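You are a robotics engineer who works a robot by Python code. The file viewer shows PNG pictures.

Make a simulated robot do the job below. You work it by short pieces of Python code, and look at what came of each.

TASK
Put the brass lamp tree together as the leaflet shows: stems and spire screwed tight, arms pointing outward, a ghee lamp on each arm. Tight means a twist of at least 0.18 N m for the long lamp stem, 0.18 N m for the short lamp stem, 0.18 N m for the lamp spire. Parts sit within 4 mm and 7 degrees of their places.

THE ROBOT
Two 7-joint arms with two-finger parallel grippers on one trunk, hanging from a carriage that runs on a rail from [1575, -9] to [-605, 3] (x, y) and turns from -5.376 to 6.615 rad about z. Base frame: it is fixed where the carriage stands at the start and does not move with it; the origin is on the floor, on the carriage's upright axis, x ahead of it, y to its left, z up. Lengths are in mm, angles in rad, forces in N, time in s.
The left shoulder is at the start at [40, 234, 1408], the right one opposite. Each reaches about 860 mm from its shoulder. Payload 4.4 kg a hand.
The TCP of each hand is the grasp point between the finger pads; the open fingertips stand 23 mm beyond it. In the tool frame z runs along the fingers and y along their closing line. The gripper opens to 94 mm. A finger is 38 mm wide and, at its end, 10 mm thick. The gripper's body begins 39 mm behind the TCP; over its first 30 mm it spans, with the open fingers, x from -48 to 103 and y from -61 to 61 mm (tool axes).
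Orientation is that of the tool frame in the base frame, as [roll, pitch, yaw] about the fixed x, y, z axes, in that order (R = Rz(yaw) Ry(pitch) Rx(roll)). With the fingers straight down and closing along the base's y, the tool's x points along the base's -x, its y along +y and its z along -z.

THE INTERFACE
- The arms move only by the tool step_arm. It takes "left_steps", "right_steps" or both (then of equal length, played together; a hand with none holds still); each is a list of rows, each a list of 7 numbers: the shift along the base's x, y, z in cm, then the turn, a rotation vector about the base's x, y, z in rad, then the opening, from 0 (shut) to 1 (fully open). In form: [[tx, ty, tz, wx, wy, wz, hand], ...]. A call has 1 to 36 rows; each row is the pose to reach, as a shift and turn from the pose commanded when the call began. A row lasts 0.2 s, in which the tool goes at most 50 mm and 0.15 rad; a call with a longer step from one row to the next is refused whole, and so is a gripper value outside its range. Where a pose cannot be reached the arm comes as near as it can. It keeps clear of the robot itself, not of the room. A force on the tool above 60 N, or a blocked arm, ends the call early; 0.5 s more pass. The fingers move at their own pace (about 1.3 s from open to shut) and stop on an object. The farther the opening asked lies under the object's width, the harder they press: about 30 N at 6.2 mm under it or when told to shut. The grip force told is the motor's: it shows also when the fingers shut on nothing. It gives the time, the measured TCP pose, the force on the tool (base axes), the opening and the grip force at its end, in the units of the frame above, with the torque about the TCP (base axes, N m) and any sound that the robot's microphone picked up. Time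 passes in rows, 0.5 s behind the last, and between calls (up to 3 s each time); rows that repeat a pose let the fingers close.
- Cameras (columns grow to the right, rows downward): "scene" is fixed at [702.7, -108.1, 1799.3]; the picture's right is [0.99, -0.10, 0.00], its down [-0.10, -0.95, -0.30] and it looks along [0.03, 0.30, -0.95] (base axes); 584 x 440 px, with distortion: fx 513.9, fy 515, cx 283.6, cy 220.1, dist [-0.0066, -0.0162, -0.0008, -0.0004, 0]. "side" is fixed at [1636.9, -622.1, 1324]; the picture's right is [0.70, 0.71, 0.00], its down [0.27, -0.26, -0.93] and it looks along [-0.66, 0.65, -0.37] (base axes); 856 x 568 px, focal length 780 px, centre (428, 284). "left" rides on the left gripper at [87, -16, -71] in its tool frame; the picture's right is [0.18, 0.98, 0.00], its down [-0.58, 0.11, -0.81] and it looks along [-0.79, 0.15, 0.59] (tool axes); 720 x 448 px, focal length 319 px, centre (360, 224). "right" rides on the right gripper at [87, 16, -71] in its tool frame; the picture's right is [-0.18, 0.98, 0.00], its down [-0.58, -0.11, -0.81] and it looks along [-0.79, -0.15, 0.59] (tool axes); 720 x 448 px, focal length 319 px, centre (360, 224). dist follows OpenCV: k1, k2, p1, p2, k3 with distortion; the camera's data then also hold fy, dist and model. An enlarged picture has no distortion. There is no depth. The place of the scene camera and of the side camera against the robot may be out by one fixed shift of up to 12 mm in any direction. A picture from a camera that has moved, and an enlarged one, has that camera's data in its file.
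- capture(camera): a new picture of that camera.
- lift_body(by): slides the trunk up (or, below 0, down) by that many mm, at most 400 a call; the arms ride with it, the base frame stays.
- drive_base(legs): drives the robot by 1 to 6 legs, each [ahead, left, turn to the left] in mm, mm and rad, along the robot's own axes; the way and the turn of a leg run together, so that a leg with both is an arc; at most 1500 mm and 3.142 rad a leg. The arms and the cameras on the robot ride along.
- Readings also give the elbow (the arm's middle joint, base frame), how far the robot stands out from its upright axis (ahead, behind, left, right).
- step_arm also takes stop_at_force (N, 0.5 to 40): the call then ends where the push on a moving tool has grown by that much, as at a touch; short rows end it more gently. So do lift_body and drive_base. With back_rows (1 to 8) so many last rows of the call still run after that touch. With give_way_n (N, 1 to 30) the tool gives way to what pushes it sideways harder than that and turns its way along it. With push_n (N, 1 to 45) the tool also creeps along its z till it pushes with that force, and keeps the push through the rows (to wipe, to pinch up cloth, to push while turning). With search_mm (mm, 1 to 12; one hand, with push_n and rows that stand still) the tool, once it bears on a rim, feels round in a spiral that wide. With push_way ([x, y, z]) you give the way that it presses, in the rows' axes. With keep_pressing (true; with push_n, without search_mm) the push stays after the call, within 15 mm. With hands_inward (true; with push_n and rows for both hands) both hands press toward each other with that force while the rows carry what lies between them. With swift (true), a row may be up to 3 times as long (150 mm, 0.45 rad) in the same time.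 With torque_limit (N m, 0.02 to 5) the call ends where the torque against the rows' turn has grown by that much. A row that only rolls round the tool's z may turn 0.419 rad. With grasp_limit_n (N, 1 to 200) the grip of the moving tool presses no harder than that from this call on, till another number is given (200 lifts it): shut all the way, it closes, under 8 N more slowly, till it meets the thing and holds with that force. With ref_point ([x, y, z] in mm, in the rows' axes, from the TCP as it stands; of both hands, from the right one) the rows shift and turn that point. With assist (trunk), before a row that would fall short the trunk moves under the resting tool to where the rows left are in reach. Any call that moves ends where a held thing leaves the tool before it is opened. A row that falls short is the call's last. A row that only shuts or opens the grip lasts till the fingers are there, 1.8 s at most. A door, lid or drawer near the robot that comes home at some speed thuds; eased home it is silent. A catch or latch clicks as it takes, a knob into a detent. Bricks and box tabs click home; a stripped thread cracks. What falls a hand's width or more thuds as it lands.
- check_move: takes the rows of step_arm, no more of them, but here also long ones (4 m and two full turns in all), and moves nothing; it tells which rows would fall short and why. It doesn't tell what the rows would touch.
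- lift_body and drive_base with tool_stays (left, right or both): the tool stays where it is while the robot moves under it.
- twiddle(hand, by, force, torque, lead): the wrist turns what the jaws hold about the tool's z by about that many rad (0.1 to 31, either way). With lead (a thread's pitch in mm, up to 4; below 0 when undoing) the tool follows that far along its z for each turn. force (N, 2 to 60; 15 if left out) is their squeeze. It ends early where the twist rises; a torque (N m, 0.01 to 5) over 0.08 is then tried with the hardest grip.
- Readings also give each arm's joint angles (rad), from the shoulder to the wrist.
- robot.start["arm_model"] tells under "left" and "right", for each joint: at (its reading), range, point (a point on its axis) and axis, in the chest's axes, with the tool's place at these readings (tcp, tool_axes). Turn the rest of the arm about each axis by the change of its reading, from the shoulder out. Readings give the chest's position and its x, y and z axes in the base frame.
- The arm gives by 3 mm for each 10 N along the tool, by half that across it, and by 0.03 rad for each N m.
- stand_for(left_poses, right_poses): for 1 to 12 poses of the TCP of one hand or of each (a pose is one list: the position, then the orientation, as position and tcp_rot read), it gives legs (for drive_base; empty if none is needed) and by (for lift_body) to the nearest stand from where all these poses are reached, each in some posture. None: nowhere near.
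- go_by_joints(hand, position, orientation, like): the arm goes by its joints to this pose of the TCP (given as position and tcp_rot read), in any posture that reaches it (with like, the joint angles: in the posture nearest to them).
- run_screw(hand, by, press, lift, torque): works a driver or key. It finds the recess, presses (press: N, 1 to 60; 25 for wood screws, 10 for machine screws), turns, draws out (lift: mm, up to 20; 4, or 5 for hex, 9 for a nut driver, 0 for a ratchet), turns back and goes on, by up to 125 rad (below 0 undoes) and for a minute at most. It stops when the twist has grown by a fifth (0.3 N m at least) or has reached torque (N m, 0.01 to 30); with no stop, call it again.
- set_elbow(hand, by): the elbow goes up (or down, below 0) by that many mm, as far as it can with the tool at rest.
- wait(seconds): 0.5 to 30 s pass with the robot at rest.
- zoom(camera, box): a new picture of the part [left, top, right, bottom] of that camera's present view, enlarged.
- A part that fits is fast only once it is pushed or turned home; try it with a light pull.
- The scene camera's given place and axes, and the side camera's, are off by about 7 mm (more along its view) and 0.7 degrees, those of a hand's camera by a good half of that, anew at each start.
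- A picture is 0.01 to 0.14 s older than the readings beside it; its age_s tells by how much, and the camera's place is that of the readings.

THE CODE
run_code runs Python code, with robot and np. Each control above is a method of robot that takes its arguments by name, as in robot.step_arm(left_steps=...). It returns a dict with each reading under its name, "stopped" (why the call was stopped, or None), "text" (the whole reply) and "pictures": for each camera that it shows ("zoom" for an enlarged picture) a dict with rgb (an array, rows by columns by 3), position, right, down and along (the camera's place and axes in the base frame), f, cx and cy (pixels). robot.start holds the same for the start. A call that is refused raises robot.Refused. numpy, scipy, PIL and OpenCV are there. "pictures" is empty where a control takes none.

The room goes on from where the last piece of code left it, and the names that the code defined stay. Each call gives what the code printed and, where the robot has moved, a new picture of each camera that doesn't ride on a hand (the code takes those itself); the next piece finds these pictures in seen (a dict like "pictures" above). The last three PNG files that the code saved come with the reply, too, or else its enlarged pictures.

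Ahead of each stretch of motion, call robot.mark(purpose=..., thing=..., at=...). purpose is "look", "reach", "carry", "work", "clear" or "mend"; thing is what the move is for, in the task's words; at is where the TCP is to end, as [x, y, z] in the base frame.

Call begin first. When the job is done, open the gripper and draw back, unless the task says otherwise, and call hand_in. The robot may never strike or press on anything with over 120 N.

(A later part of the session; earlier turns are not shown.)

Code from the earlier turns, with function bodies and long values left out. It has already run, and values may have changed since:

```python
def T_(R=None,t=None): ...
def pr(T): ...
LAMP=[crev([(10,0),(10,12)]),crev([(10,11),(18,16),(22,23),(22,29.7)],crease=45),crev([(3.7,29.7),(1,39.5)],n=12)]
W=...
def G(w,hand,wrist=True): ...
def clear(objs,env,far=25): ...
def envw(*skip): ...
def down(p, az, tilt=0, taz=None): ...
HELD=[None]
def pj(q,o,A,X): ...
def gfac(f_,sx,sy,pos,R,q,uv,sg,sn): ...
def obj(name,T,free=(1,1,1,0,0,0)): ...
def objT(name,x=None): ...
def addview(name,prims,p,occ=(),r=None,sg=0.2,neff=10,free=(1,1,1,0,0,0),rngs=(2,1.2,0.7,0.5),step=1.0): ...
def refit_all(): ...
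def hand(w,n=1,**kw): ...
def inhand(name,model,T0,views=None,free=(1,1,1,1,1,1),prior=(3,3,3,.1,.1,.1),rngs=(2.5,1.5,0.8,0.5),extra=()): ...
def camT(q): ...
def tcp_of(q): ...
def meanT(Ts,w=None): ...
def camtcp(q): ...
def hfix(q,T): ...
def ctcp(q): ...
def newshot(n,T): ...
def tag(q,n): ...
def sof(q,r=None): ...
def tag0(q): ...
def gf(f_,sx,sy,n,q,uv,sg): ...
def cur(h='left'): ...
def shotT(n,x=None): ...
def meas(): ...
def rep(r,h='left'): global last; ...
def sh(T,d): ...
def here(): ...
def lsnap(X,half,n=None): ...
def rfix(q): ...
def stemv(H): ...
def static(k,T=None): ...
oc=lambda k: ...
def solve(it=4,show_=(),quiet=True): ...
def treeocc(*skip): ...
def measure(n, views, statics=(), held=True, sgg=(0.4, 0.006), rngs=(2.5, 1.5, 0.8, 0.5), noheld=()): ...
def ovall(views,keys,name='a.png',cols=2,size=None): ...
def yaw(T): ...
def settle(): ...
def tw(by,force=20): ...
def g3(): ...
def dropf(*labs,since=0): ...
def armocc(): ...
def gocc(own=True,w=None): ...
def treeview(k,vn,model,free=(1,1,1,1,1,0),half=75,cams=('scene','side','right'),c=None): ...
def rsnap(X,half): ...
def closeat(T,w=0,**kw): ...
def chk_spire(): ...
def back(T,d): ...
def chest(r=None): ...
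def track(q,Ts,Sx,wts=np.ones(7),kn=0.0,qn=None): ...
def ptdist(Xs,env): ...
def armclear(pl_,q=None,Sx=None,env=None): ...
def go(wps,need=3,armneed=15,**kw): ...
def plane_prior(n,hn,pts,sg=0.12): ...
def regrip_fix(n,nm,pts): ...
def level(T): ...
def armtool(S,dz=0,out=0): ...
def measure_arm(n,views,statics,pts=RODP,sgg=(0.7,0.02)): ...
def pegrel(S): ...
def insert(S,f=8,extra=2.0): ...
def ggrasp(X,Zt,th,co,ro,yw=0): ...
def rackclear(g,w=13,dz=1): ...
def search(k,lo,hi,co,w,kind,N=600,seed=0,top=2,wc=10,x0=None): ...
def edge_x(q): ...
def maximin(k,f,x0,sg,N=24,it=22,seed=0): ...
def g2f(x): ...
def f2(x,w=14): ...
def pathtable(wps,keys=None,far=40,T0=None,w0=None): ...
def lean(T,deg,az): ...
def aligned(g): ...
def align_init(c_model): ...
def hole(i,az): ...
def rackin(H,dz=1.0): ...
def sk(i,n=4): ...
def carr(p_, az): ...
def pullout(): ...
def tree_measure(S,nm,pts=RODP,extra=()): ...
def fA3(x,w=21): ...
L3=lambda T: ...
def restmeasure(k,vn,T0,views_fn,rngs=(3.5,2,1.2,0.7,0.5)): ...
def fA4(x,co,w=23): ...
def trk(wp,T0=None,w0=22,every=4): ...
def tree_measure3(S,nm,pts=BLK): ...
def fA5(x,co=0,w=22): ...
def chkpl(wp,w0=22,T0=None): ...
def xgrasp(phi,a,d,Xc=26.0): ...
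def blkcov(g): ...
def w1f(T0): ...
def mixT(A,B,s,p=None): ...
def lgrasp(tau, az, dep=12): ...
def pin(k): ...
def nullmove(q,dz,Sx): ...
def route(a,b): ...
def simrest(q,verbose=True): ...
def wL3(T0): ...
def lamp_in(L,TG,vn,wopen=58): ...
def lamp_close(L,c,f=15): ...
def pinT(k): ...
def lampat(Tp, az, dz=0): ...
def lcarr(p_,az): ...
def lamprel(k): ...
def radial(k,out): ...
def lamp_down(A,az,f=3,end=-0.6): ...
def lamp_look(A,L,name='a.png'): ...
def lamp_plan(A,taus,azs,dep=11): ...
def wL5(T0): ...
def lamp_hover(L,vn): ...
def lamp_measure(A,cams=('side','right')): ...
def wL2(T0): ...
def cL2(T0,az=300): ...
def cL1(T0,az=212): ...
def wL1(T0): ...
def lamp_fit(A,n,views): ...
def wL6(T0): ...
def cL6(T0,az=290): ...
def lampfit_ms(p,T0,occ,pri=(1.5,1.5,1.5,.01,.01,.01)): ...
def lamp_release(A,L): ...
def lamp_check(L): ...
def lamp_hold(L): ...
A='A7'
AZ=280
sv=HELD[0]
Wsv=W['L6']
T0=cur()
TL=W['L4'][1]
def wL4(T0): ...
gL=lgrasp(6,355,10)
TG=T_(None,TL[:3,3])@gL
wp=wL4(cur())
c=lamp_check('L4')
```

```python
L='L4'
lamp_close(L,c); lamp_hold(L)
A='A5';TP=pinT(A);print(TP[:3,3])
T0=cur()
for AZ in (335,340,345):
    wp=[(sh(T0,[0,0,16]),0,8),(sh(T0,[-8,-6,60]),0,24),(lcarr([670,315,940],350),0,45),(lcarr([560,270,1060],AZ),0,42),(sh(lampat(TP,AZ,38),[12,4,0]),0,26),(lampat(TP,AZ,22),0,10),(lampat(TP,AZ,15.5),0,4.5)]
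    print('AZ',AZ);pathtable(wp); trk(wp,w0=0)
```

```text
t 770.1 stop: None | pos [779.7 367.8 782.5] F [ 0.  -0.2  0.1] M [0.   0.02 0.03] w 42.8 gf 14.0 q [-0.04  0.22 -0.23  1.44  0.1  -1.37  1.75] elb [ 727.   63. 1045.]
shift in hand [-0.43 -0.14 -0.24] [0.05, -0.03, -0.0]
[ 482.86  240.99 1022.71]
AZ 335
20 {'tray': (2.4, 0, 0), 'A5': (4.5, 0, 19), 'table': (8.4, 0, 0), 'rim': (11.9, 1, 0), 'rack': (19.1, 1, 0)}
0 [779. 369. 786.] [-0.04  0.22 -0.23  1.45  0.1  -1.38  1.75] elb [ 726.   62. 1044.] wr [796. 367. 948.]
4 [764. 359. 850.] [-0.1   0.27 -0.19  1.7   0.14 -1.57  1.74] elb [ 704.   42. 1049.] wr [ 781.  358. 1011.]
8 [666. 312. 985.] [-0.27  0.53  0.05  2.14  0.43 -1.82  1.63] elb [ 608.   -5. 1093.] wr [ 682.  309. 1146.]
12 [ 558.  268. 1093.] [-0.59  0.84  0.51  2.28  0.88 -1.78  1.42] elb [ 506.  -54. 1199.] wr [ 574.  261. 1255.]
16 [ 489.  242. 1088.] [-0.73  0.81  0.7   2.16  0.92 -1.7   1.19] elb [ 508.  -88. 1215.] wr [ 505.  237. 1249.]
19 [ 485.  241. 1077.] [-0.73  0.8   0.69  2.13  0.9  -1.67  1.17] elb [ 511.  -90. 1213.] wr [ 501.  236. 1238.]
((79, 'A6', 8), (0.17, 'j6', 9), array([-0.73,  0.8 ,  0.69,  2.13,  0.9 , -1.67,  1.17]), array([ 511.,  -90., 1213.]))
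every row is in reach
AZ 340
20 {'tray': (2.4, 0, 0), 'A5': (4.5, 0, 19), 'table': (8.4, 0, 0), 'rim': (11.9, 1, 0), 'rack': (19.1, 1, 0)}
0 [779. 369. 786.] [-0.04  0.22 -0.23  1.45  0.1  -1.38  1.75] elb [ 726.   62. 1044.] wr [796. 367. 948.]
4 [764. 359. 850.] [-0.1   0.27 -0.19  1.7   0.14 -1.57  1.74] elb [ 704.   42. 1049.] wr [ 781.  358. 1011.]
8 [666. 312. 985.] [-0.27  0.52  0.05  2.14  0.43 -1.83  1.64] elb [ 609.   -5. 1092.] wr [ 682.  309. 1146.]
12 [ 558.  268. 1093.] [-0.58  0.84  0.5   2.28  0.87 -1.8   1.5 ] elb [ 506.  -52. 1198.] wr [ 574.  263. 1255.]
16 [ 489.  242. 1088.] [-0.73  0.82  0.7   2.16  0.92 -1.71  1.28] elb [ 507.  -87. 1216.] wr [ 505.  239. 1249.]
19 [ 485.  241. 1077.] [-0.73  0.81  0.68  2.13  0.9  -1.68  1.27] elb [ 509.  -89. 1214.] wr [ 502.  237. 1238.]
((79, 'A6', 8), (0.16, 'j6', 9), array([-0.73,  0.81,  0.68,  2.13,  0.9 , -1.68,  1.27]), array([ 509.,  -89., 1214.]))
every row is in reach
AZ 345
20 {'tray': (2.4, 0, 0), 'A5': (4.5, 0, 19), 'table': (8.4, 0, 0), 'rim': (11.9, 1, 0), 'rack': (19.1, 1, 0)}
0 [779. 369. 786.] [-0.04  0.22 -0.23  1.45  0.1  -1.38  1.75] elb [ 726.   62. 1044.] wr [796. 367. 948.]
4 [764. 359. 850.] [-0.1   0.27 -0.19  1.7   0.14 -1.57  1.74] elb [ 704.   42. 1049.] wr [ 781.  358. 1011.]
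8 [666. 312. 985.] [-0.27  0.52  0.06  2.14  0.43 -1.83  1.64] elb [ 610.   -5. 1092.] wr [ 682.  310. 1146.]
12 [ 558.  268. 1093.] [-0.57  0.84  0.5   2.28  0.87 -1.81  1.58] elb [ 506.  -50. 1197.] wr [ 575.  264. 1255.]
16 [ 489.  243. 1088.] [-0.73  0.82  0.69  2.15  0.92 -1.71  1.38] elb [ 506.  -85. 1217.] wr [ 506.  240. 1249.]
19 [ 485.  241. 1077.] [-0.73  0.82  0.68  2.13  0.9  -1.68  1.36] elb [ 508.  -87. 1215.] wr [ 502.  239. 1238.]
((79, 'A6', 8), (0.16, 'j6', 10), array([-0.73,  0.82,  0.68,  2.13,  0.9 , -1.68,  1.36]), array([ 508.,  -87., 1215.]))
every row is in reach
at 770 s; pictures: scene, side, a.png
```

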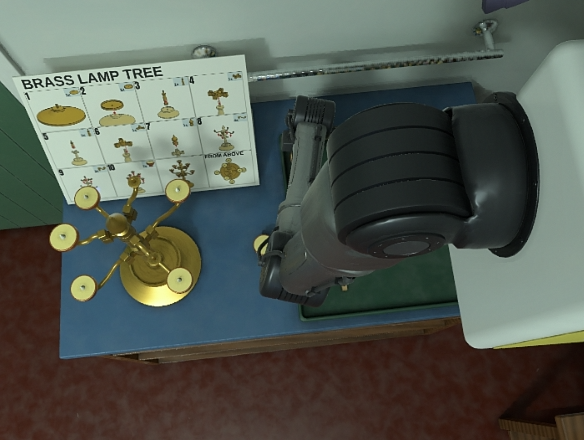

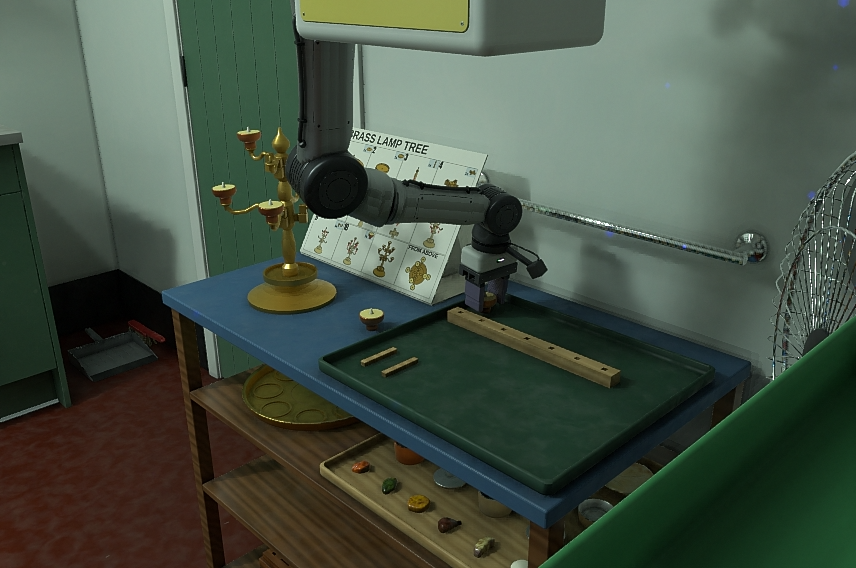

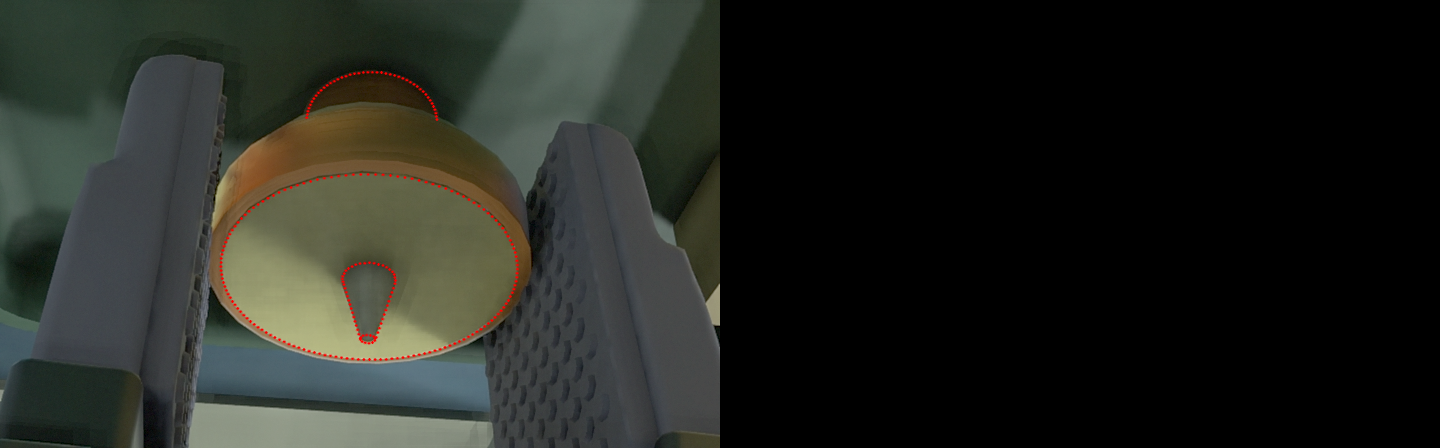

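```python
AZ=340
wp=[(sh(T0,[0,0,16]),0,8),(sh(T0,[-8,-6,60]),0,24),(lcarr([670,315,940],350),0,45),(lcarr([560,270,1060],AZ),0,42),(sh(lampat(TP,AZ,38),[12,4,0]),0,26),(lampat(TP,AZ,22),0,10),(lampat(TP,AZ,15.5),0,4.5)]
robot.mark(purpose='carry',thing='sixth ghee lamp onto an upper arm',at=L3(lampat(TP,AZ,0)))
r=go(wp,armneed=50)
n,views=lamp_measure(A,cams=('side','right')); lamp_fit(A,n,views)
```

```text
arm (79, 'A6', 8) (0.16, 'j6', 9) [-0.73  0.81  0.68  2.13  0.9  -1.68  1.27] [ 509.  -89. 1214.]
rows 20 clear grip (12.2, 'rim', 0, 1) held (4.5, 'A5', 0, 19)
t 774.3 stop: None | pos [ 486.   242.5 1076. ] F [-0.2  0.  -0.9] M [ 0.   -0.02 -0.02] w 42.8 gf 13.8 q [-0.77  0.84  0.67  2.13  0.92 -1.64  1.31] elb [ 501.  -91. 1229.]
   off [ 1.39  0.89 -0.  ] [-0.14  0.03  0.34]
bad [('A5Fside', 3.2)]
left [-1.52  4.78 -4.5 ] [-0.04 -0.35  0.03] sd [0.07 0.1  0.08] [0.03 0.03 0.02]
oL4l79 ([483.75, 241.49, 1038.3], [-0.78, 0.28, -14.84]) [0.25 0.2  0.16]
l79 [0.4  0.07 0.07] [0.23 0.17 0.21]
lamp foot in pin frame [ 0.66 -0.73 15.48] tilt [ 0.37 -0.45]
at 774 s; pictures: scene, side, a.png
```

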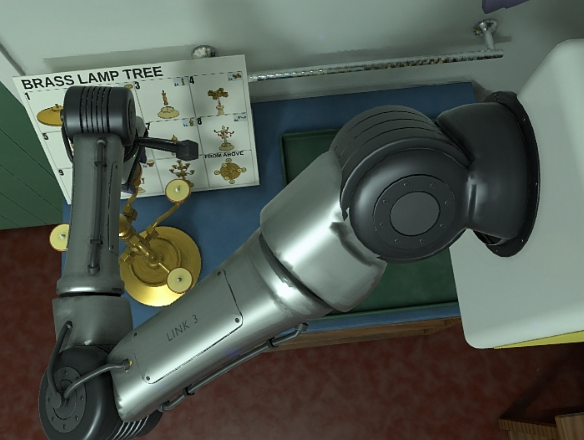

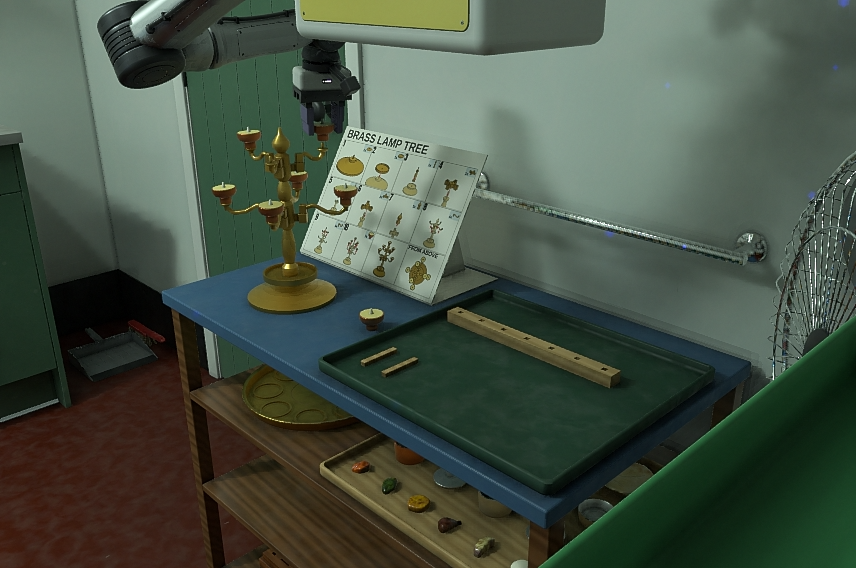

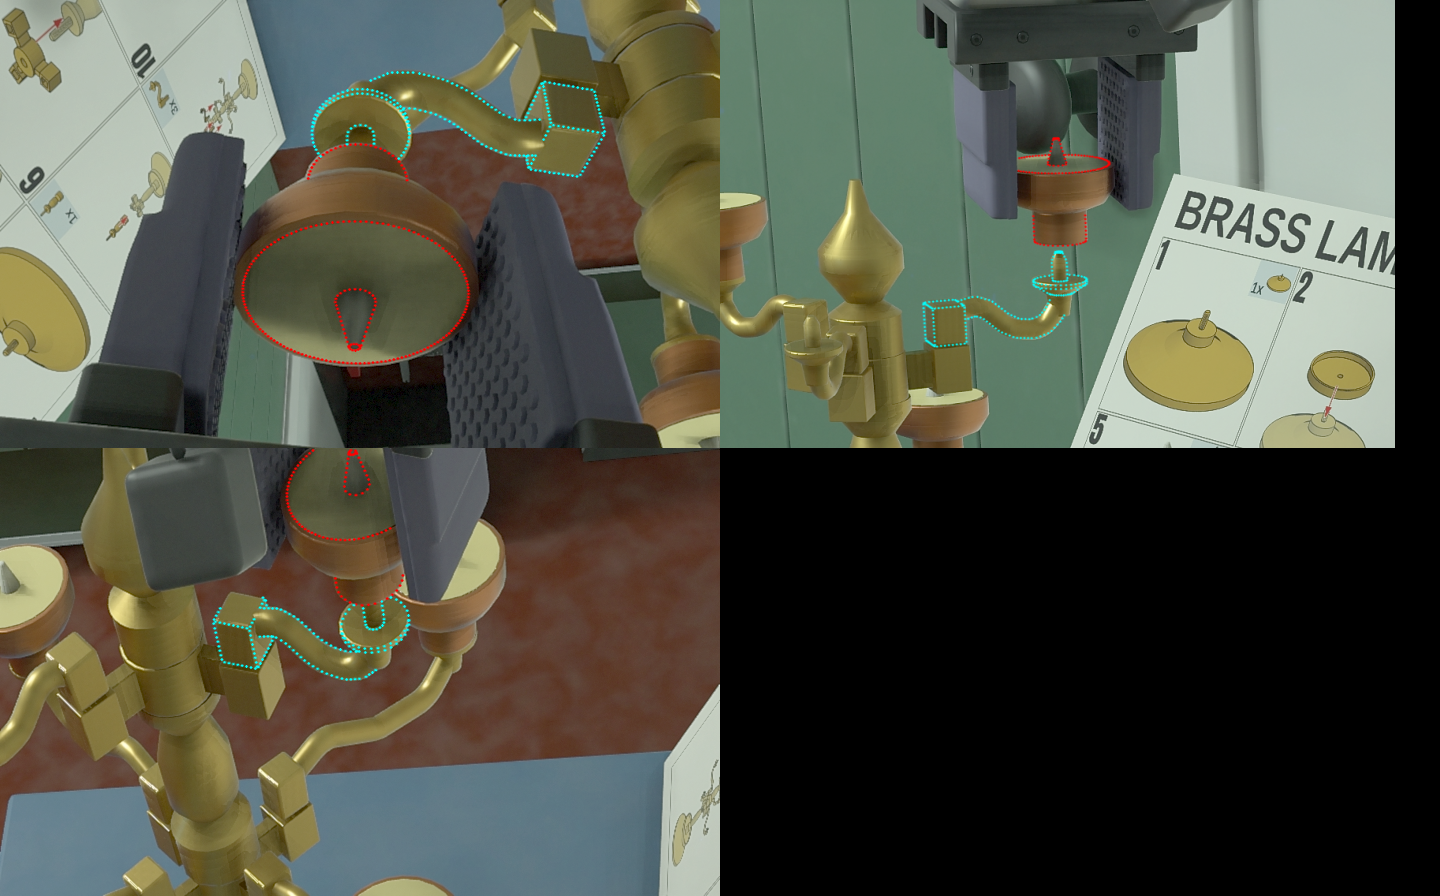

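```python
r=lamp_down(A,AZ); lamp_look(A,L)
```

```text
arm (116, 'spire', 11) (0.37, 'j6', 0) [-0.76  0.83  0.64  2.1   0.91 -1.6   1.29] [ 504.  -90. 1223.]
rows 11 clear grip (99,) held (99,)
t 776.7 stop: None | pos [ 483.6  241.7 1061.1] F [ 0.7 -0.1  1.2] M [-0.02  0.02  0.02] w 42.8 gf 14.3 q [-0.76  0.83  0.65  2.1   0.91 -1.59  1.28] elb [ 500.  -92. 1223.]
   off [-1.18  0.36  0.65] [ 0.24  0.1  -0.24]
lamp foot in pin frame [ 0.03  0.4  -0.4 ] tilt [-0.06 -0.05]
at 777 s; pictures: scene, side, a.png
```

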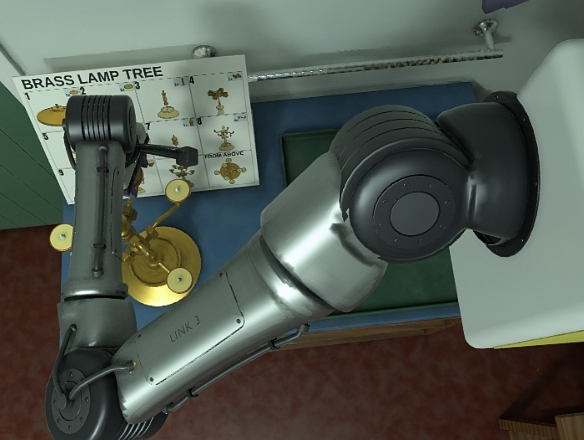

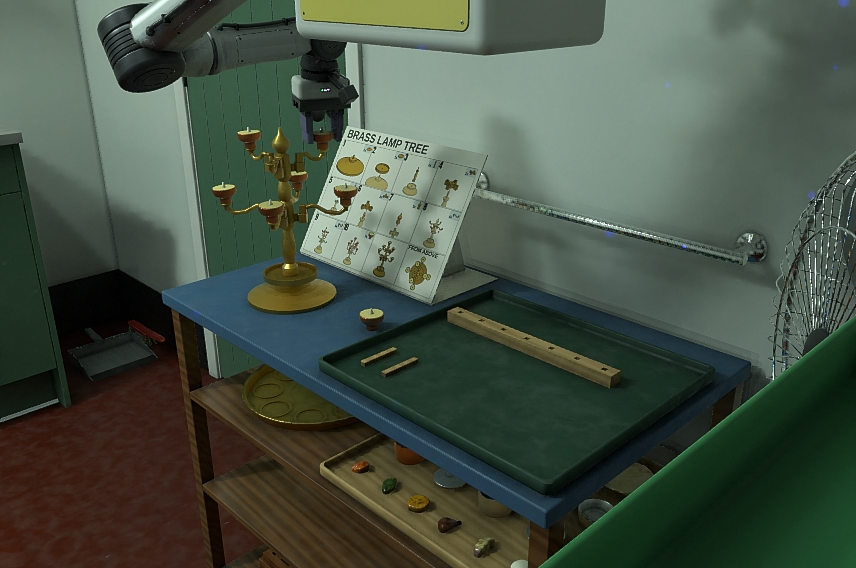

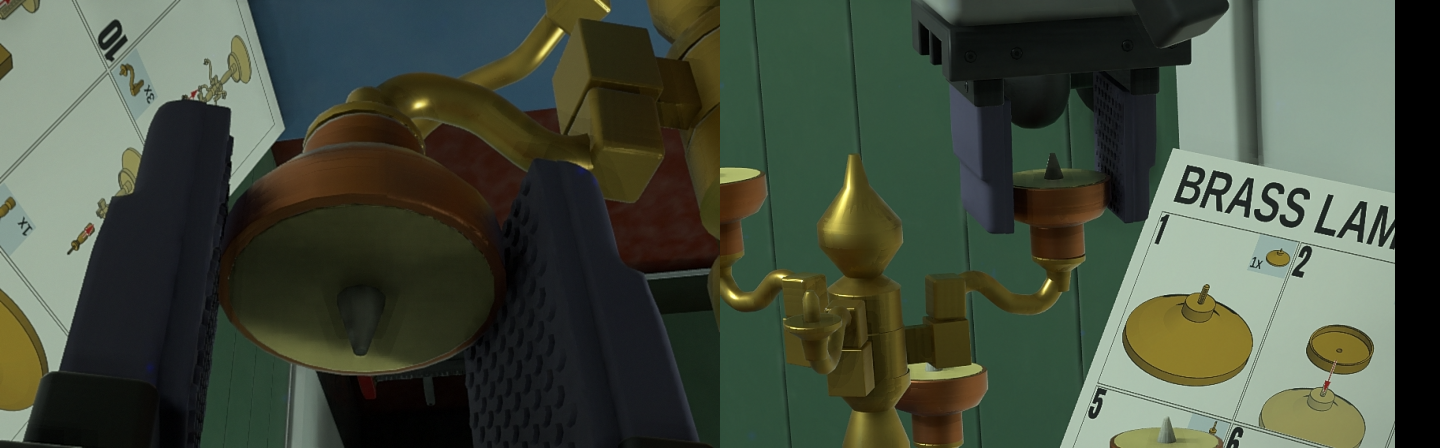

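```python
lamp_release(A,L)
print(W['L7'][1][:3,3])
lamp_plan('A6',(0,3,6),(270,290,310,330,350))
```

```text
t 777.8 stop: None | pos [ 482.7  241.2 1060. ] F [-0.8  0.8 -0.6] M [ 0.01  0.   -0.01] w 55.7 gf 0.0 q [-0.76  0.83  0.64  2.1   0.9  -1.59  1.28] elb [ 500.  -92. 1223.]
released: foot in pin frame [-0.37  0.23  0.64] tilt 2.1
[678.02 180.42 739.58]
0 [(270, 23.8, 'spire'), (290, 30, None), (310, 30, None), (330, 30, None), (350, 26.8, 'spire')]
3 [(270, 23.1, 'spire'), (290, 30, None), (310, 30, None), (330, 30, None), (350, 26.1, 'spire')]
6 [(270, 22.3, 'spire'), (290, 30, None), (310, 30, None), (330, 30, None), (350, 25.3, 'spire')]
at 778 s; pictures: scene, side, b.png
```

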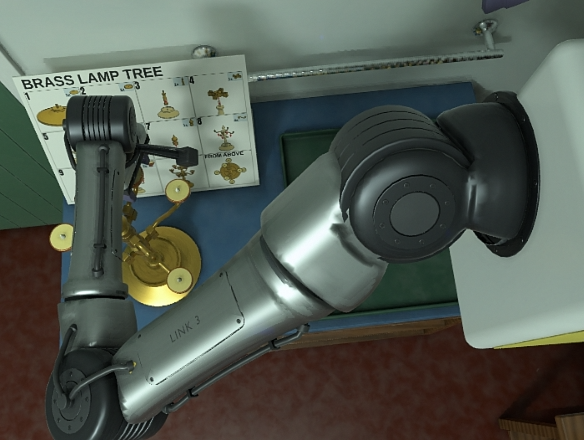

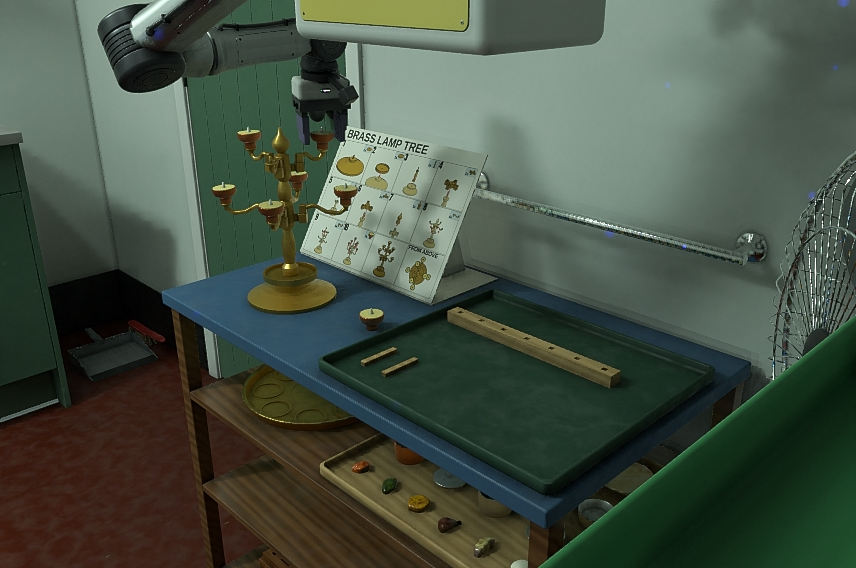

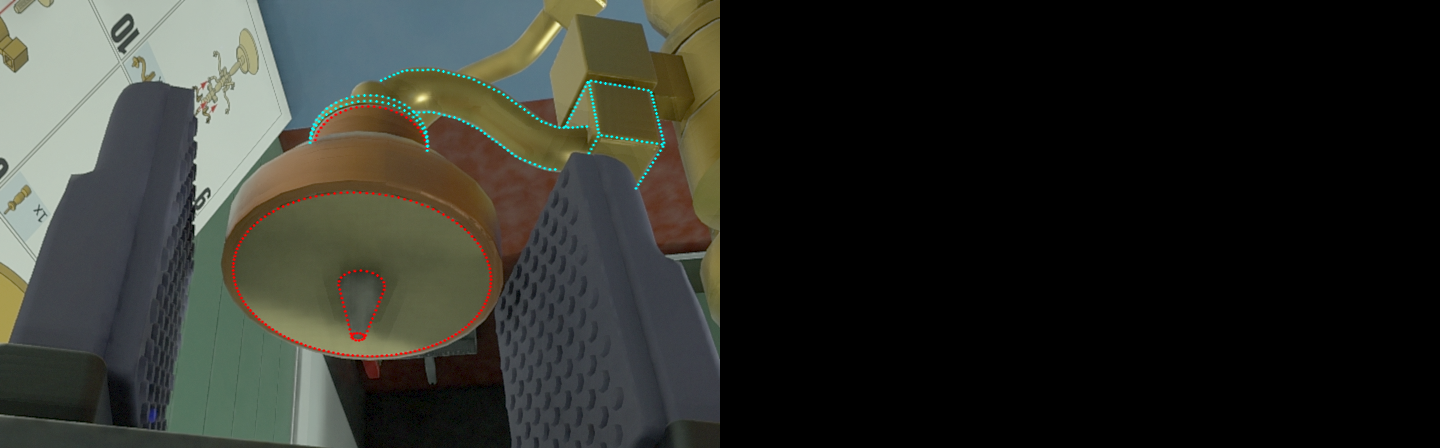

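```python
L='L7';TL=W[L][1];T0=cur()
for tau,az in ((4,330),(0,330),(0,310),(4,345)):
    TG=T_(None,TL[:3,3])@lgrasp(tau,az,11)
    wp=[(back(T0,20),58,12),(back(T0,48),58,22),(down([570,255,1100],340,5),58,40),(down([668,235,970],(az+340)/2,tau),58,45),(back(TG,100),58,45),(back(TG,52),58,30),(back(TG,22),58,14),(TG,58,7)]
    print('tau,az',tau,az);pathtable(wp); trk(wp)
```

```text
tau,az 4 330
21 {'L4': (5.4, 3, 0), 'L7': (7.0, 3, 16), 'table': (14.2, 3, 20), 'rim': (17.7, 4, 20), 'A5': (17.8, 0, 0), 'tray': (20.1, 3, 18), 'spire': (23.8, 0, 2)}
0 [ 485.  241. 1063.] [-0.76  0.83  0.65  2.11  0.91 -1.6   1.28] elb [ 504.  -91. 1223.] wr [ 500.  236. 1224.]
4 [ 501.  242. 1103.] [-0.77  0.85  0.72  2.21  0.97 -1.71  1.35] elb [ 498.  -87. 1231.] wr [ 516.  238. 1264.]
8 [ 625.  244. 1027.] [-0.62  0.82  0.22  2.32  0.71 -1.64  1.61] elb [ 517.  -65. 1190.] wr [ 636.  239. 1189.]
12 [682. 184. 882.] [-0.65  0.65 -0.13  2.09  0.36 -1.31  1.53] elb [ 569. -103. 1155.] wr [ 692.  178. 1044.]
16 [680. 179. 800.] [-0.56  0.57 -0.21  1.81  0.3  -1.12  1.46] elb [ 595.  -92. 1128.] wr [690. 174. 962.]
20 [679. 180. 778.] [-0.53  0.55 -0.23  1.73  0.3  -1.07  1.44] elb [ 603.  -85. 1119.] wr [688. 174. 939.]
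20 [679. 180. 778.] [-0.53  0.55 -0.23  1.73  0.3  -1.07  1.44] elb [ 603.  -85. 1119.] wr [688. 174. 939.]
((70, 'L3', 20), (0.17, 'j4', 7), array([-0.53,  0.55, -0.23,  1.73,  0.3 , -1.07,  1.44]), array([ 603.,  -85., 1119.]))
every row is in reach
tau,az 0 330
20 {'L4': (5.4, 3, 0), 'L7': (7.0, 0, 16), 'table': (15.5, 3, 19), 'A5': (18.1, 0, 0), 'rim': (18.5, 4, 18), 'tray': (20.1, 3, 17), 'spire': (24.0, 0, 2)}
0 [ 485.  241. 1063.] [-0.76  0.83  0.65  2.11  0.91 -1.6   1.28] elb [ 504.  -91. 1223.] wr [ 500.  236. 1224.]
4 [ 501.  242. 1103.] [-0.77  0.85  0.72  2.21  0.97 -1.71  1.35] elb [ 498.  -87. 1231.] wr [ 516.  238. 1264.]
8 [ 624.  244. 1028.] [-0.62  0.81  0.24  2.31  0.76 -1.64  1.59] elb [ 516.  -65. 1191.] wr [ 630.  242. 1190.]
12 [677. 187. 882.] [-0.64  0.66 -0.09  2.07  0.47 -1.31  1.47] elb [ 566. -100. 1155.] wr [ 677.  187. 1044.]
16 [678. 180. 800.] [-0.56  0.57 -0.18  1.8   0.41 -1.13  1.39] elb [ 595.  -89. 1127.] wr [678. 180. 962.]
20 [678. 180. 778.] [-0.52  0.55 -0.2   1.71  0.4  -1.08  1.37] elb [ 603.  -83. 1119.] wr [678. 180. 940.]
20 [678. 180. 778.] [-0.52  0.55 -0.2   1.71  0.4  -1.08  1.37] elb [ 603.  -83. 1119.] wr [678. 180. 940.]
((64, 'L3', 20), (0.18, 'j4', 7), array([-0.52,  0.55, -0.2 ,  1.71,  0.4 , -1.08,  1.37]), array([ 603.,  -83., 1119.]))
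every row is in reach
tau,az 0 310
20 {'L4': (5.4, 3, 0), 'L7': (7.1, 3, 16), 'rim': (13.9, 3, 16), 'tray': (13.9, 3, 18), 'table': (15.5, 3, 19), 'A5': (18.1, 0, 0), 'spire': (24.0, 0, 2)}
0 [ 485.  241. 1063.] [-0.76  0.83  0.65  2.11  0.91 -1.6   1.28] elb [ 504.  -91. 1223.] wr [ 500.  236. 1224.]
4 [ 501.  242. 1103.] [-0.77  0.85  0.72  2.21  0.97 -1.71  1.35] elb [ 498.  -87. 1231.] wr [ 516.  238. 1264.]
8 [ 624.  244. 1028.] [-0.63  0.84  0.23  2.31  0.77 -1.62  1.52] elb [ 510.  -63. 1197.] wr [ 630.  241. 1190.]
12 [677. 187. 882.] [-0.63  0.74 -0.16  2.07  0.49 -1.26  1.24] elb [ 543.  -84. 1169.] wr [ 677.  187. 1044.]
16 [678. 180. 800.] [-0.53  0.65 -0.27  1.8   0.43 -1.09  1.13] elb [ 573.  -75. 1137.] wr [678. 180. 962.]
20 [678. 180. 778.] [-0.5   0.62 -0.29  1.71  0.42 -1.05  1.11] elb [ 583.  -70. 1128.] wr [678. 180. 940.]
20 [678. 180. 778.] [-0.5   0.62 -0.29  1.71  0.42 -1.05  1.11] elb [ 583.  -70. 1128.] wr [678. 180. 940.]
((59, 'L3', 20), (0.18, 'j4', 7), array([-0.5 ,  0.62, -0.29,  1.71,  0.42, -1.05,  1.11]), array([ 583.,  -70., 1128.]))
every row is in reach
tau,az 4 345
20 {'L4': (5.4, 3, 0), 'L7': (7.0, 0, 16), 'table': (14.2, 3, 19), 'A5': (18.1, 0, 0), 'spire': (24.2, 0, 2)}
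0 [ 485.  241. 1063.] [-0.76  0.83  0.65  2.11  0.91 -1.6   1.28] elb [ 504.  -91. 1223.] wr [ 500.  236. 1224.]
4 [ 501.  242. 1103.] [-0.77  0.85  0.72  2.21  0.97 -1.71  1.35] elb [ 498.  -87. 1231.] wr [ 516.  238. 1264.]
8 [ 625.  244. 1028.] [-0.61  0.8   0.22  2.32  0.7  -1.66  1.67] elb [ 521.  -66. 1186.] wr [ 636.  240. 1189.]
12 [683. 185. 882.] [-0.64  0.58 -0.08  2.09  0.34 -1.36  1.71] elb [ 588. -110. 1143.] wr [ 694.  183. 1044.]
16 [680. 180. 800.] [-0.57  0.51 -0.16  1.81  0.29 -1.16  1.65] elb [ 613.  -99. 1119.] wr [691. 177. 962.]
20 [679. 180. 778.] [-0.54  0.49 -0.17  1.73  0.28 -1.11  1.64] elb [ 620.  -92. 1112.] wr [690. 177. 939.]
20 [679. 180. 778.] [-0.54  0.49 -0.17  1.73  0.28 -1.11  1.64] elb [ 620.  -92. 1112.] wr [690. 177. 939.]
((76, 'L3', 20), (0.17, 'j4', 7), array([-0.54,  0.49, -0.17,  1.73,  0.28, -1.11,  1.64]), array([ 620.,  -92., 1112.]))
every row is in reach
at 779 s; pictures: scene, side
```

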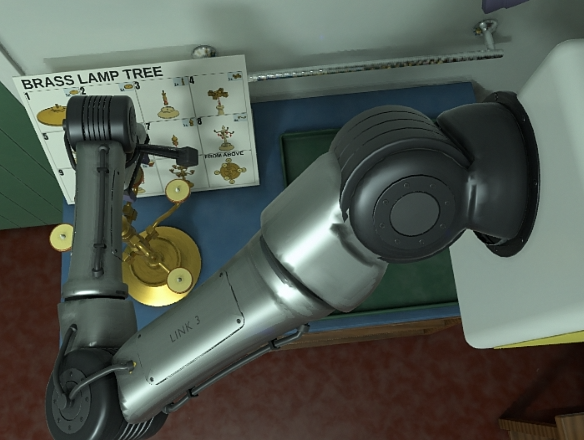

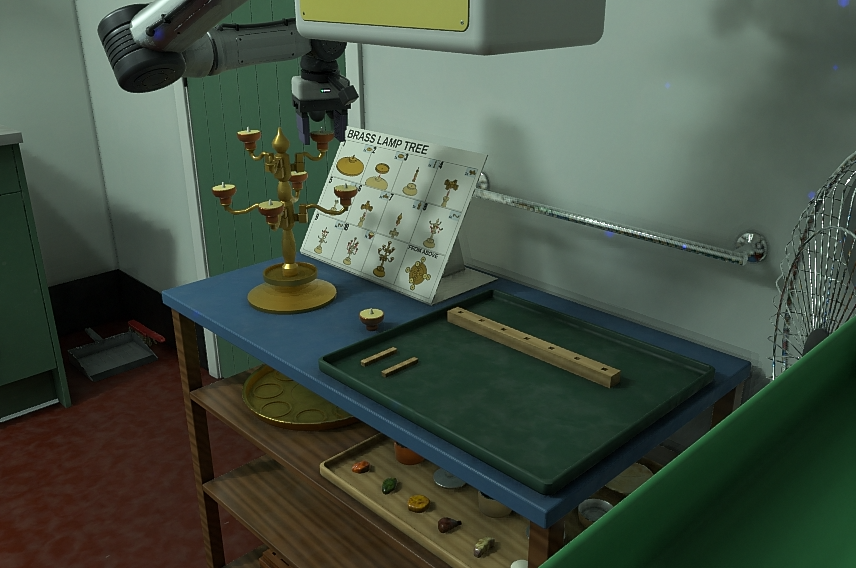

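```python
tau,az=4,340
TG=T_(None,TL[:3,3])@lgrasp(tau,az,11)
wp=[(back(T0,20),58,12),(back(T0,48),58,22),(down([570,255,1100],340,5),58,40),(down([668,235,970],340,tau),58,45),(back(TG,100),58,45),(back(TG,52),58,30),(back(TG,22),58,14),(TG,58,7)]
P6=pin('A6');print(P6, {k:W[k][1][:3,3].round(0) for k in ('L1','L2','L3','L4','L5','L6')})
lc=lambda p,a:T_(None,p)@lgrasp(tau,a,11)
for mid in ([[650,175,880],[590,160,1000],[545,130,1058]],):
    w2=[(sh(TG,[0,0,20]),44,12),(lc(mid[0],335),44,45),(lc(mid[1],330),44,40),(lc(mid[2],325),44,30),(lc(P6+[5,3,35],325),44,20),(lc(P6+[0,0,22],325),44,10),(lc(P6+[0,0,15.5],325),44,5)]
    trk(wp+w2,every=2)
    pathtable(wp+w2)
```

```text
[ 510.62  107.85 1022.73] {'L1': array([382., 249., 929.]), 'L2': array([377.,  89., 928.]), 'L3': array([535.,  85., 928.]), 'L4': array([ 483.,  241., 1023.]), 'L5': array([540., 244., 929.]), 'L6': array([ 381.,  151., 1023.])}
0 [ 485.  241. 1063.] [-0.76  0.83  0.65  2.11  0.91 -1.6   1.28] elb [ 504.  -91. 1223.] wr [ 500.  236. 1224.]
2 [ 486.  240. 1077.] [-0.77  0.84  0.68  2.13  0.93 -1.64  1.29] elb [ 502.  -91. 1227.] wr [ 501.  236. 1238.]
4 [ 501.  242. 1103.] [-0.77  0.85  0.72  2.21  0.97 -1.71  1.35] elb [ 498.  -87. 1231.] wr [ 516.  238. 1264.]
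6 [ 568.  252. 1091.] [-0.68  0.87  0.52  2.33  0.9  -1.73  1.55] elb [ 498.  -67. 1217.] wr [ 581.  247. 1252.]
8 [ 625.  244. 1028.] [-0.61  0.8   0.22  2.32  0.7  -1.65  1.65] elb [ 519.  -66. 1187.] wr [ 636.  240. 1189.]
10 [669. 224. 956.] [-0.59  0.69  0.    2.24  0.49 -1.54  1.67] elb [ 554.  -79. 1156.] wr [ 679.  220. 1117.]
12 [683. 185. 882.] [-0.64  0.61 -0.1   2.09  0.35 -1.34  1.65] elb [ 581. -108. 1147.] wr [ 693.  181. 1044.]
14 [682. 179. 827.] [-0.6   0.56 -0.15  1.91  0.3  -1.21  1.61] elb [ 598. -104. 1132.] wr [693. 175. 989.]
16 [680. 180. 800.] [-0.57  0.53 -0.17  1.81  0.29 -1.15  1.59] elb [ 607.  -97. 1122.] wr [691. 176. 962.]
18 [679. 180. 785.] [-0.54  0.52 -0.19  1.75  0.29 -1.11  1.58] elb [ 612.  -92. 1117.] wr [690. 176. 946.]
20 [678. 180. 791.] [-0.55  0.53 -0.18  1.78  0.29 -1.12  1.58] elb [ 609.  -94. 1119.] wr [689. 176. 952.]
22 [665. 178. 855.] [-0.65  0.63 -0.11  1.99  0.36 -1.23  1.59] elb [ 575. -107. 1152.] wr [ 676.  173. 1017.]
24 [640. 172. 938.] [-0.81  0.77  0.06  2.22  0.5  -1.32  1.6 ] elb [ 529. -117. 1206.] wr [ 651.  167. 1099.]
26 [ 605.  163. 1009.] [-1.03  0.84  0.36  2.37  0.67 -1.35  1.51] elb [ 505. -136. 1263.] wr [ 615.  158. 1170.]
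28 [ 571.  146. 1064.] [-1.07  0.66  0.68  2.44  0.83 -1.51  1.2 ] elb [ 545. -183. 1255.] wr [ 581.  140. 1225.]
30 [ 537.  124. 1095.] [-1.    0.49  0.9   2.43  0.92 -1.68  0.9 ] elb [ 590. -205. 1225.] wr [ 546.  118. 1256.]
32 [ 514.  109. 1089.] [-0.94  0.41  0.97  2.37  0.91 -1.72  0.74] elb [ 615. -208. 1203.] wr [ 523.  103. 1251.]
34 [ 511.  107. 1078.] [-0.91  0.38  0.96  2.34  0.87 -1.72  0.7 ] elb [ 625. -205. 1192.] wr [ 521.  101. 1239.]
35 [ 511.  107. 1077.] [-0.91  0.38  0.95  2.34  0.87 -1.72  0.69] elb [ 627. -205. 1190.] wr [ 521.  101. 1238.]
((75, 'L3', 19), (0.07, 'j4', 29), array([-0.91,  0.38,  0.95,  2.34,  0.87, -1.72,  0.69]), array([ 627., -205., 1190.]))
every row is in reach
35 {'L7': (2.9, 3, 19), 'L4': (5.4, 3, 0), 'A5': (18.1, 0, 0), 'table': (19.1, 3, 18), 'A6': (20.5, 0, 34), 'rim': (22.6, 4, 17), 'spire': (24.1, 0, 2), 'tray': (24.6, 3, 16)}
at 779 s; pictures: scene, side
```

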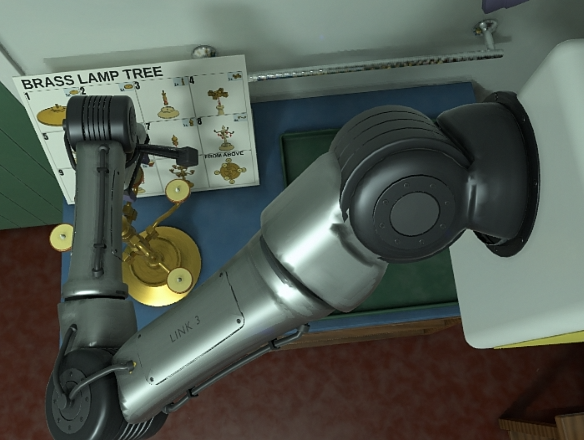

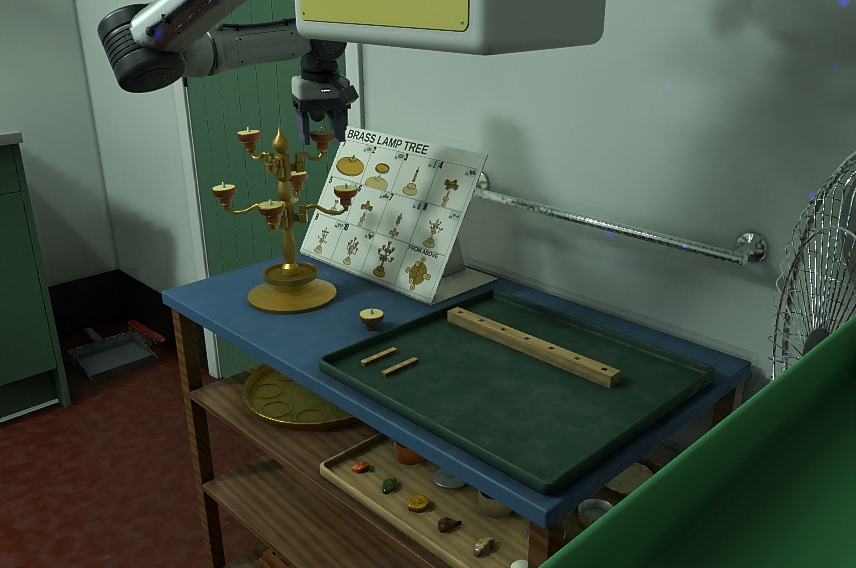

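```python
tau,az=3,340
TG=T_(None,TL[:3,3])@lgrasp(tau,az,11)
wp=[(back(T0,20),58,12),(back(T0,48),58,22),(down([570,255,1100],340,5),58,40),(down([668,235,970],340,tau),58,45),(back(TG,100),58,45),(back(TG,52),58,30),(back(TG,22),58,14),(TG,58,7)]
robot.mark(purpose='reach',thing='seventh ghee lamp',at=L3(TG))
r=go(wp,armneed=45,need=4)
c=lamp_check(L)
```

```text
arm (72, 'L3', 19) (0.17, 'j4', 6) [-0.53  0.51 -0.18  1.72  0.31 -1.09  1.55] [ 614.  -90. 1114.]
rows 20 clear grip (5.4, 'L4', 3, 0) held (99,)
t 783.3 stop: None | pos [677.8 178.1 776.9] F [-0.3 -0.2  0.7] M [-0.02 -0.01 -0.03] w 58.0 gf 0.2 q [-0.54  0.52 -0.18  1.72  0.31 -1.09  1.56] elb [ 616.  -87. 1115.]
   off [-0.58 -1.91 -0.97] [0.11 0.1  0.28]
seen shift [0.36 1.33 0.03]
bowl in tool [-0.14 -1.97 11.69]
at 783 s; pictures: scene, side, a.png
```

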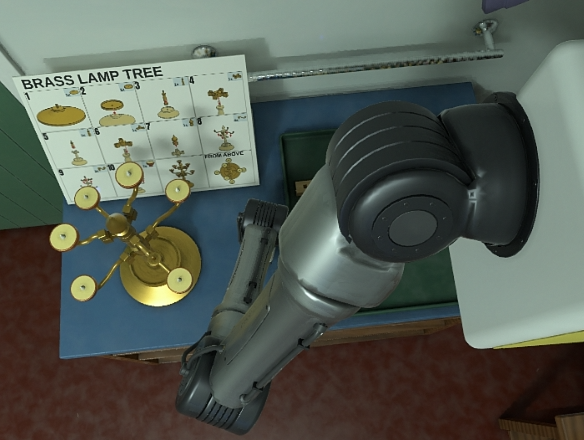

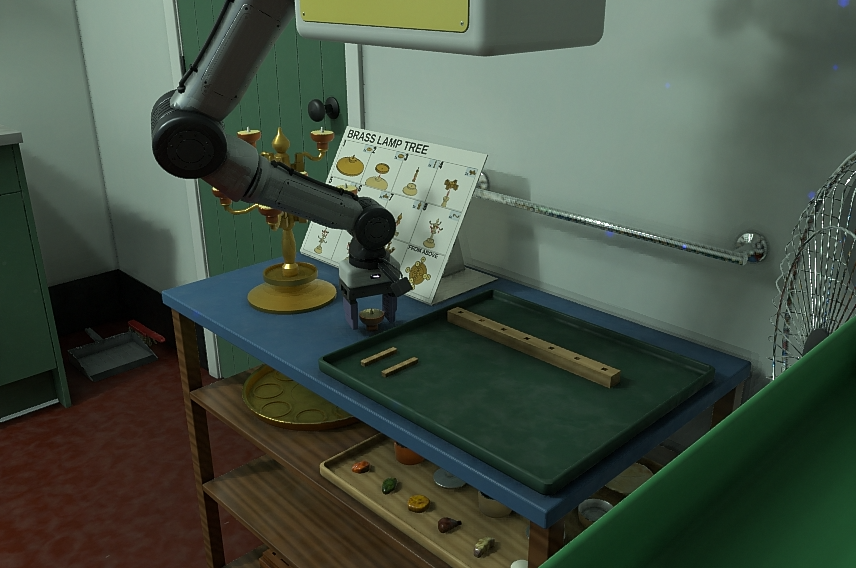

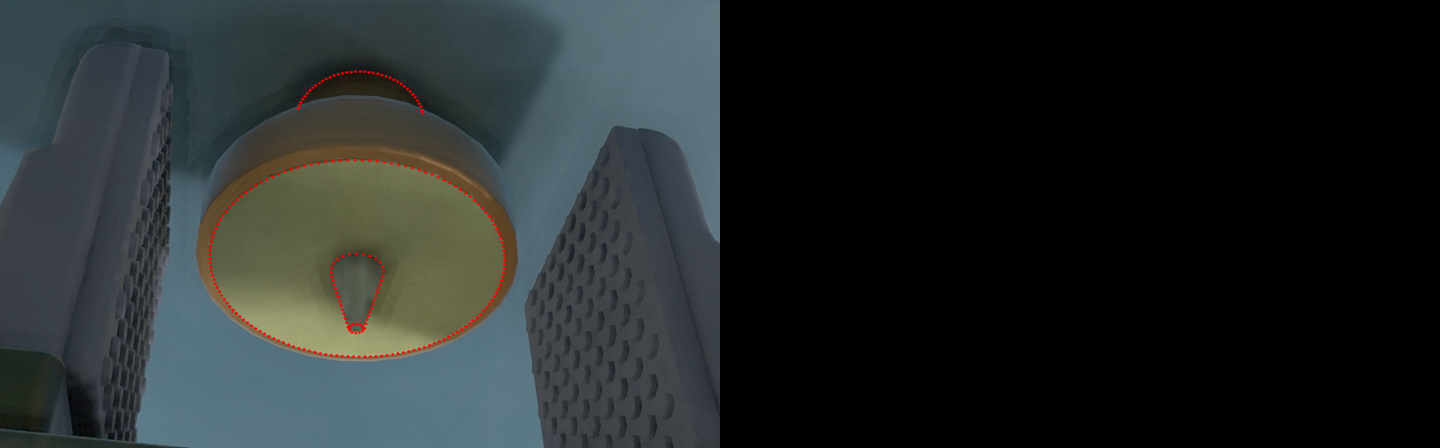

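```python
lamp_close(L,c); lamp_hold(L)
A='A6';TP=pinT(A);T0=cur()
for AZ in (320,335):
    wp=[(sh(T0,[0,0,18]),0,10),(lcarr([652,176,870],338),0,45),(lcarr([585,160,995],(338+AZ)/2),0,42),(lcarr([546,134,1052],AZ),0,30),(sh(lampat(TP,AZ,33),[6,4,0]),0,20),(lampat(TP,AZ,22),0,9),(lampat(TP,AZ,15.5),0,4.5)]
    print('AZ',AZ);pathtable(wp); trk(wp,w0=0,every=2)
```

```text
t 784.6 stop: None | pos [678.8 179.8 777.2] F [-0.8  0.3  0. ] M [-0.01 -0.02  0.01] w 42.0 gf 14.0 q [-0.53  0.51 -0.18  1.72  0.31 -1.09  1.56] elb [ 612.  -89. 1115.]
shift in hand [-0.49 -0.05 -0.25] [-0.11, 0.06, -0.0]
AZ 320
18 {'table': (2.3, 0, 0), 'A6': (4.5, 0, 17)}
0 [679. 181. 780.] [-0.54  0.52 -0.18  1.74  0.31 -1.1   1.56] elb [ 614.  -89. 1114.] wr [687. 179. 942.]
2 [676. 181. 806.] [-0.58  0.55 -0.16  1.83  0.33 -1.15  1.57] elb [ 602.  -97. 1125.] wr [684. 178. 967.]
4 [659. 177. 880.] [-0.7   0.66 -0.05  2.07  0.42 -1.27  1.6 ] elb [ 565. -112. 1164.] wr [ 667.  174. 1042.]
6 [628. 170. 954.] [-0.87  0.8   0.15  2.26  0.57 -1.32  1.58] elb [ 521. -122. 1222.] wr [ 636.  166. 1116.]
8 [ 592.  160. 1022.] [-1.06  0.8   0.47  2.37  0.75 -1.37  1.39] elb [ 514. -150. 1265.] wr [ 599.  155. 1184.]
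10 [ 560.  142. 1071.] [-1.05  0.61  0.75  2.42  0.89 -1.56  1.03] elb [ 558. -190. 1246.] wr [ 567.  137. 1233.]
12 [ 530.  120. 1092.] [-0.98  0.46  0.93  2.4   0.95 -1.69  0.75] elb [ 599. -206. 1217.] wr [ 536.  113. 1254.]
14 [ 513.  107. 1086.] [-0.93  0.39  0.99  2.35  0.93 -1.72  0.62] elb [ 622. -208. 1198.] wr [ 519.   98. 1248.]
16 [ 511.  106. 1077.] [-0.91  0.37  0.98  2.33  0.9  -1.72  0.59] elb [ 630. -206. 1189.] wr [ 517.   97. 1239.]
17 [ 511.  106. 1076.] [-0.91  0.37  0.98  2.33  0.9  -1.72  0.58] elb [ 631. -205. 1188.] wr [ 517.   97. 1238.]
((73, 'L3', 0), (0.08, 'j1', 9), array([-0.91,  0.37,  0.98,  2.33,  0.9 , -1.72,  0.58]), array([ 631., -205., 1188.]))
every row is in reach
AZ 335
18 {'table': (2.3, 0, 0), 'A6': (4.5, 0, 17)}
0 [679. 181. 780.] [-0.54  0.52 -0.18  1.74  0.31 -1.1   1.56] elb [ 614.  -89. 1114.] wr [687. 179. 942.]
2 [676. 181. 806.] [-0.58  0.55 -0.16  1.83  0.33 -1.15  1.57] elb [ 602.  -97. 1125.] wr [684. 178. 967.]
4 [659. 177. 880.] [-0.7   0.66 -0.05  2.07  0.42 -1.27  1.6 ] elb [ 565. -112. 1164.] wr [ 667.  174. 1042.]
6 [628. 170. 954.] [-0.87  0.78  0.15  2.26  0.57 -1.33  1.61] elb [ 526. -125. 1218.] wr [ 636.  166. 1116.]
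8 [ 592.  160. 1022.] [-1.04  0.77  0.48  2.37  0.75 -1.4   1.49] elb [ 520. -152. 1257.] wr [ 599.  156. 1184.]
10 [ 560.  142. 1071.] [-1.03  0.6   0.75  2.43  0.87 -1.59  1.24] elb [ 561. -189. 1239.] wr [ 568.  138. 1233.]
12 [ 531.  120. 1092.] [-0.97  0.46  0.93  2.41  0.93 -1.71  1.02] elb [ 599. -204. 1215.] wr [ 538.  115. 1254.]
14 [ 513.  108. 1086.] [-0.93  0.39  0.98  2.36  0.92 -1.73  0.89] elb [ 621. -207. 1197.] wr [ 520.  100. 1248.]
16 [ 511.  106. 1077.] [-0.91  0.37  0.97  2.34  0.89 -1.73  0.86] elb [ 628. -205. 1189.] wr [ 518.   99. 1239.]
17 [ 511.  106. 1076.] [-0.91  0.37  0.97  2.34  0.89 -1.73  0.86] elb [ 629. -204. 1188.] wr [ 518.   99. 1238.]
((73, 'L3', 0), (0.09, 'j4', 10), array([-0.91,  0.37,  0.97,  2.34,  0.89, -1.73,  0.86]), array([ 629., -204., 1188.]))
every row is in reach
at 785 s; pictures: scene, side, a.png
```

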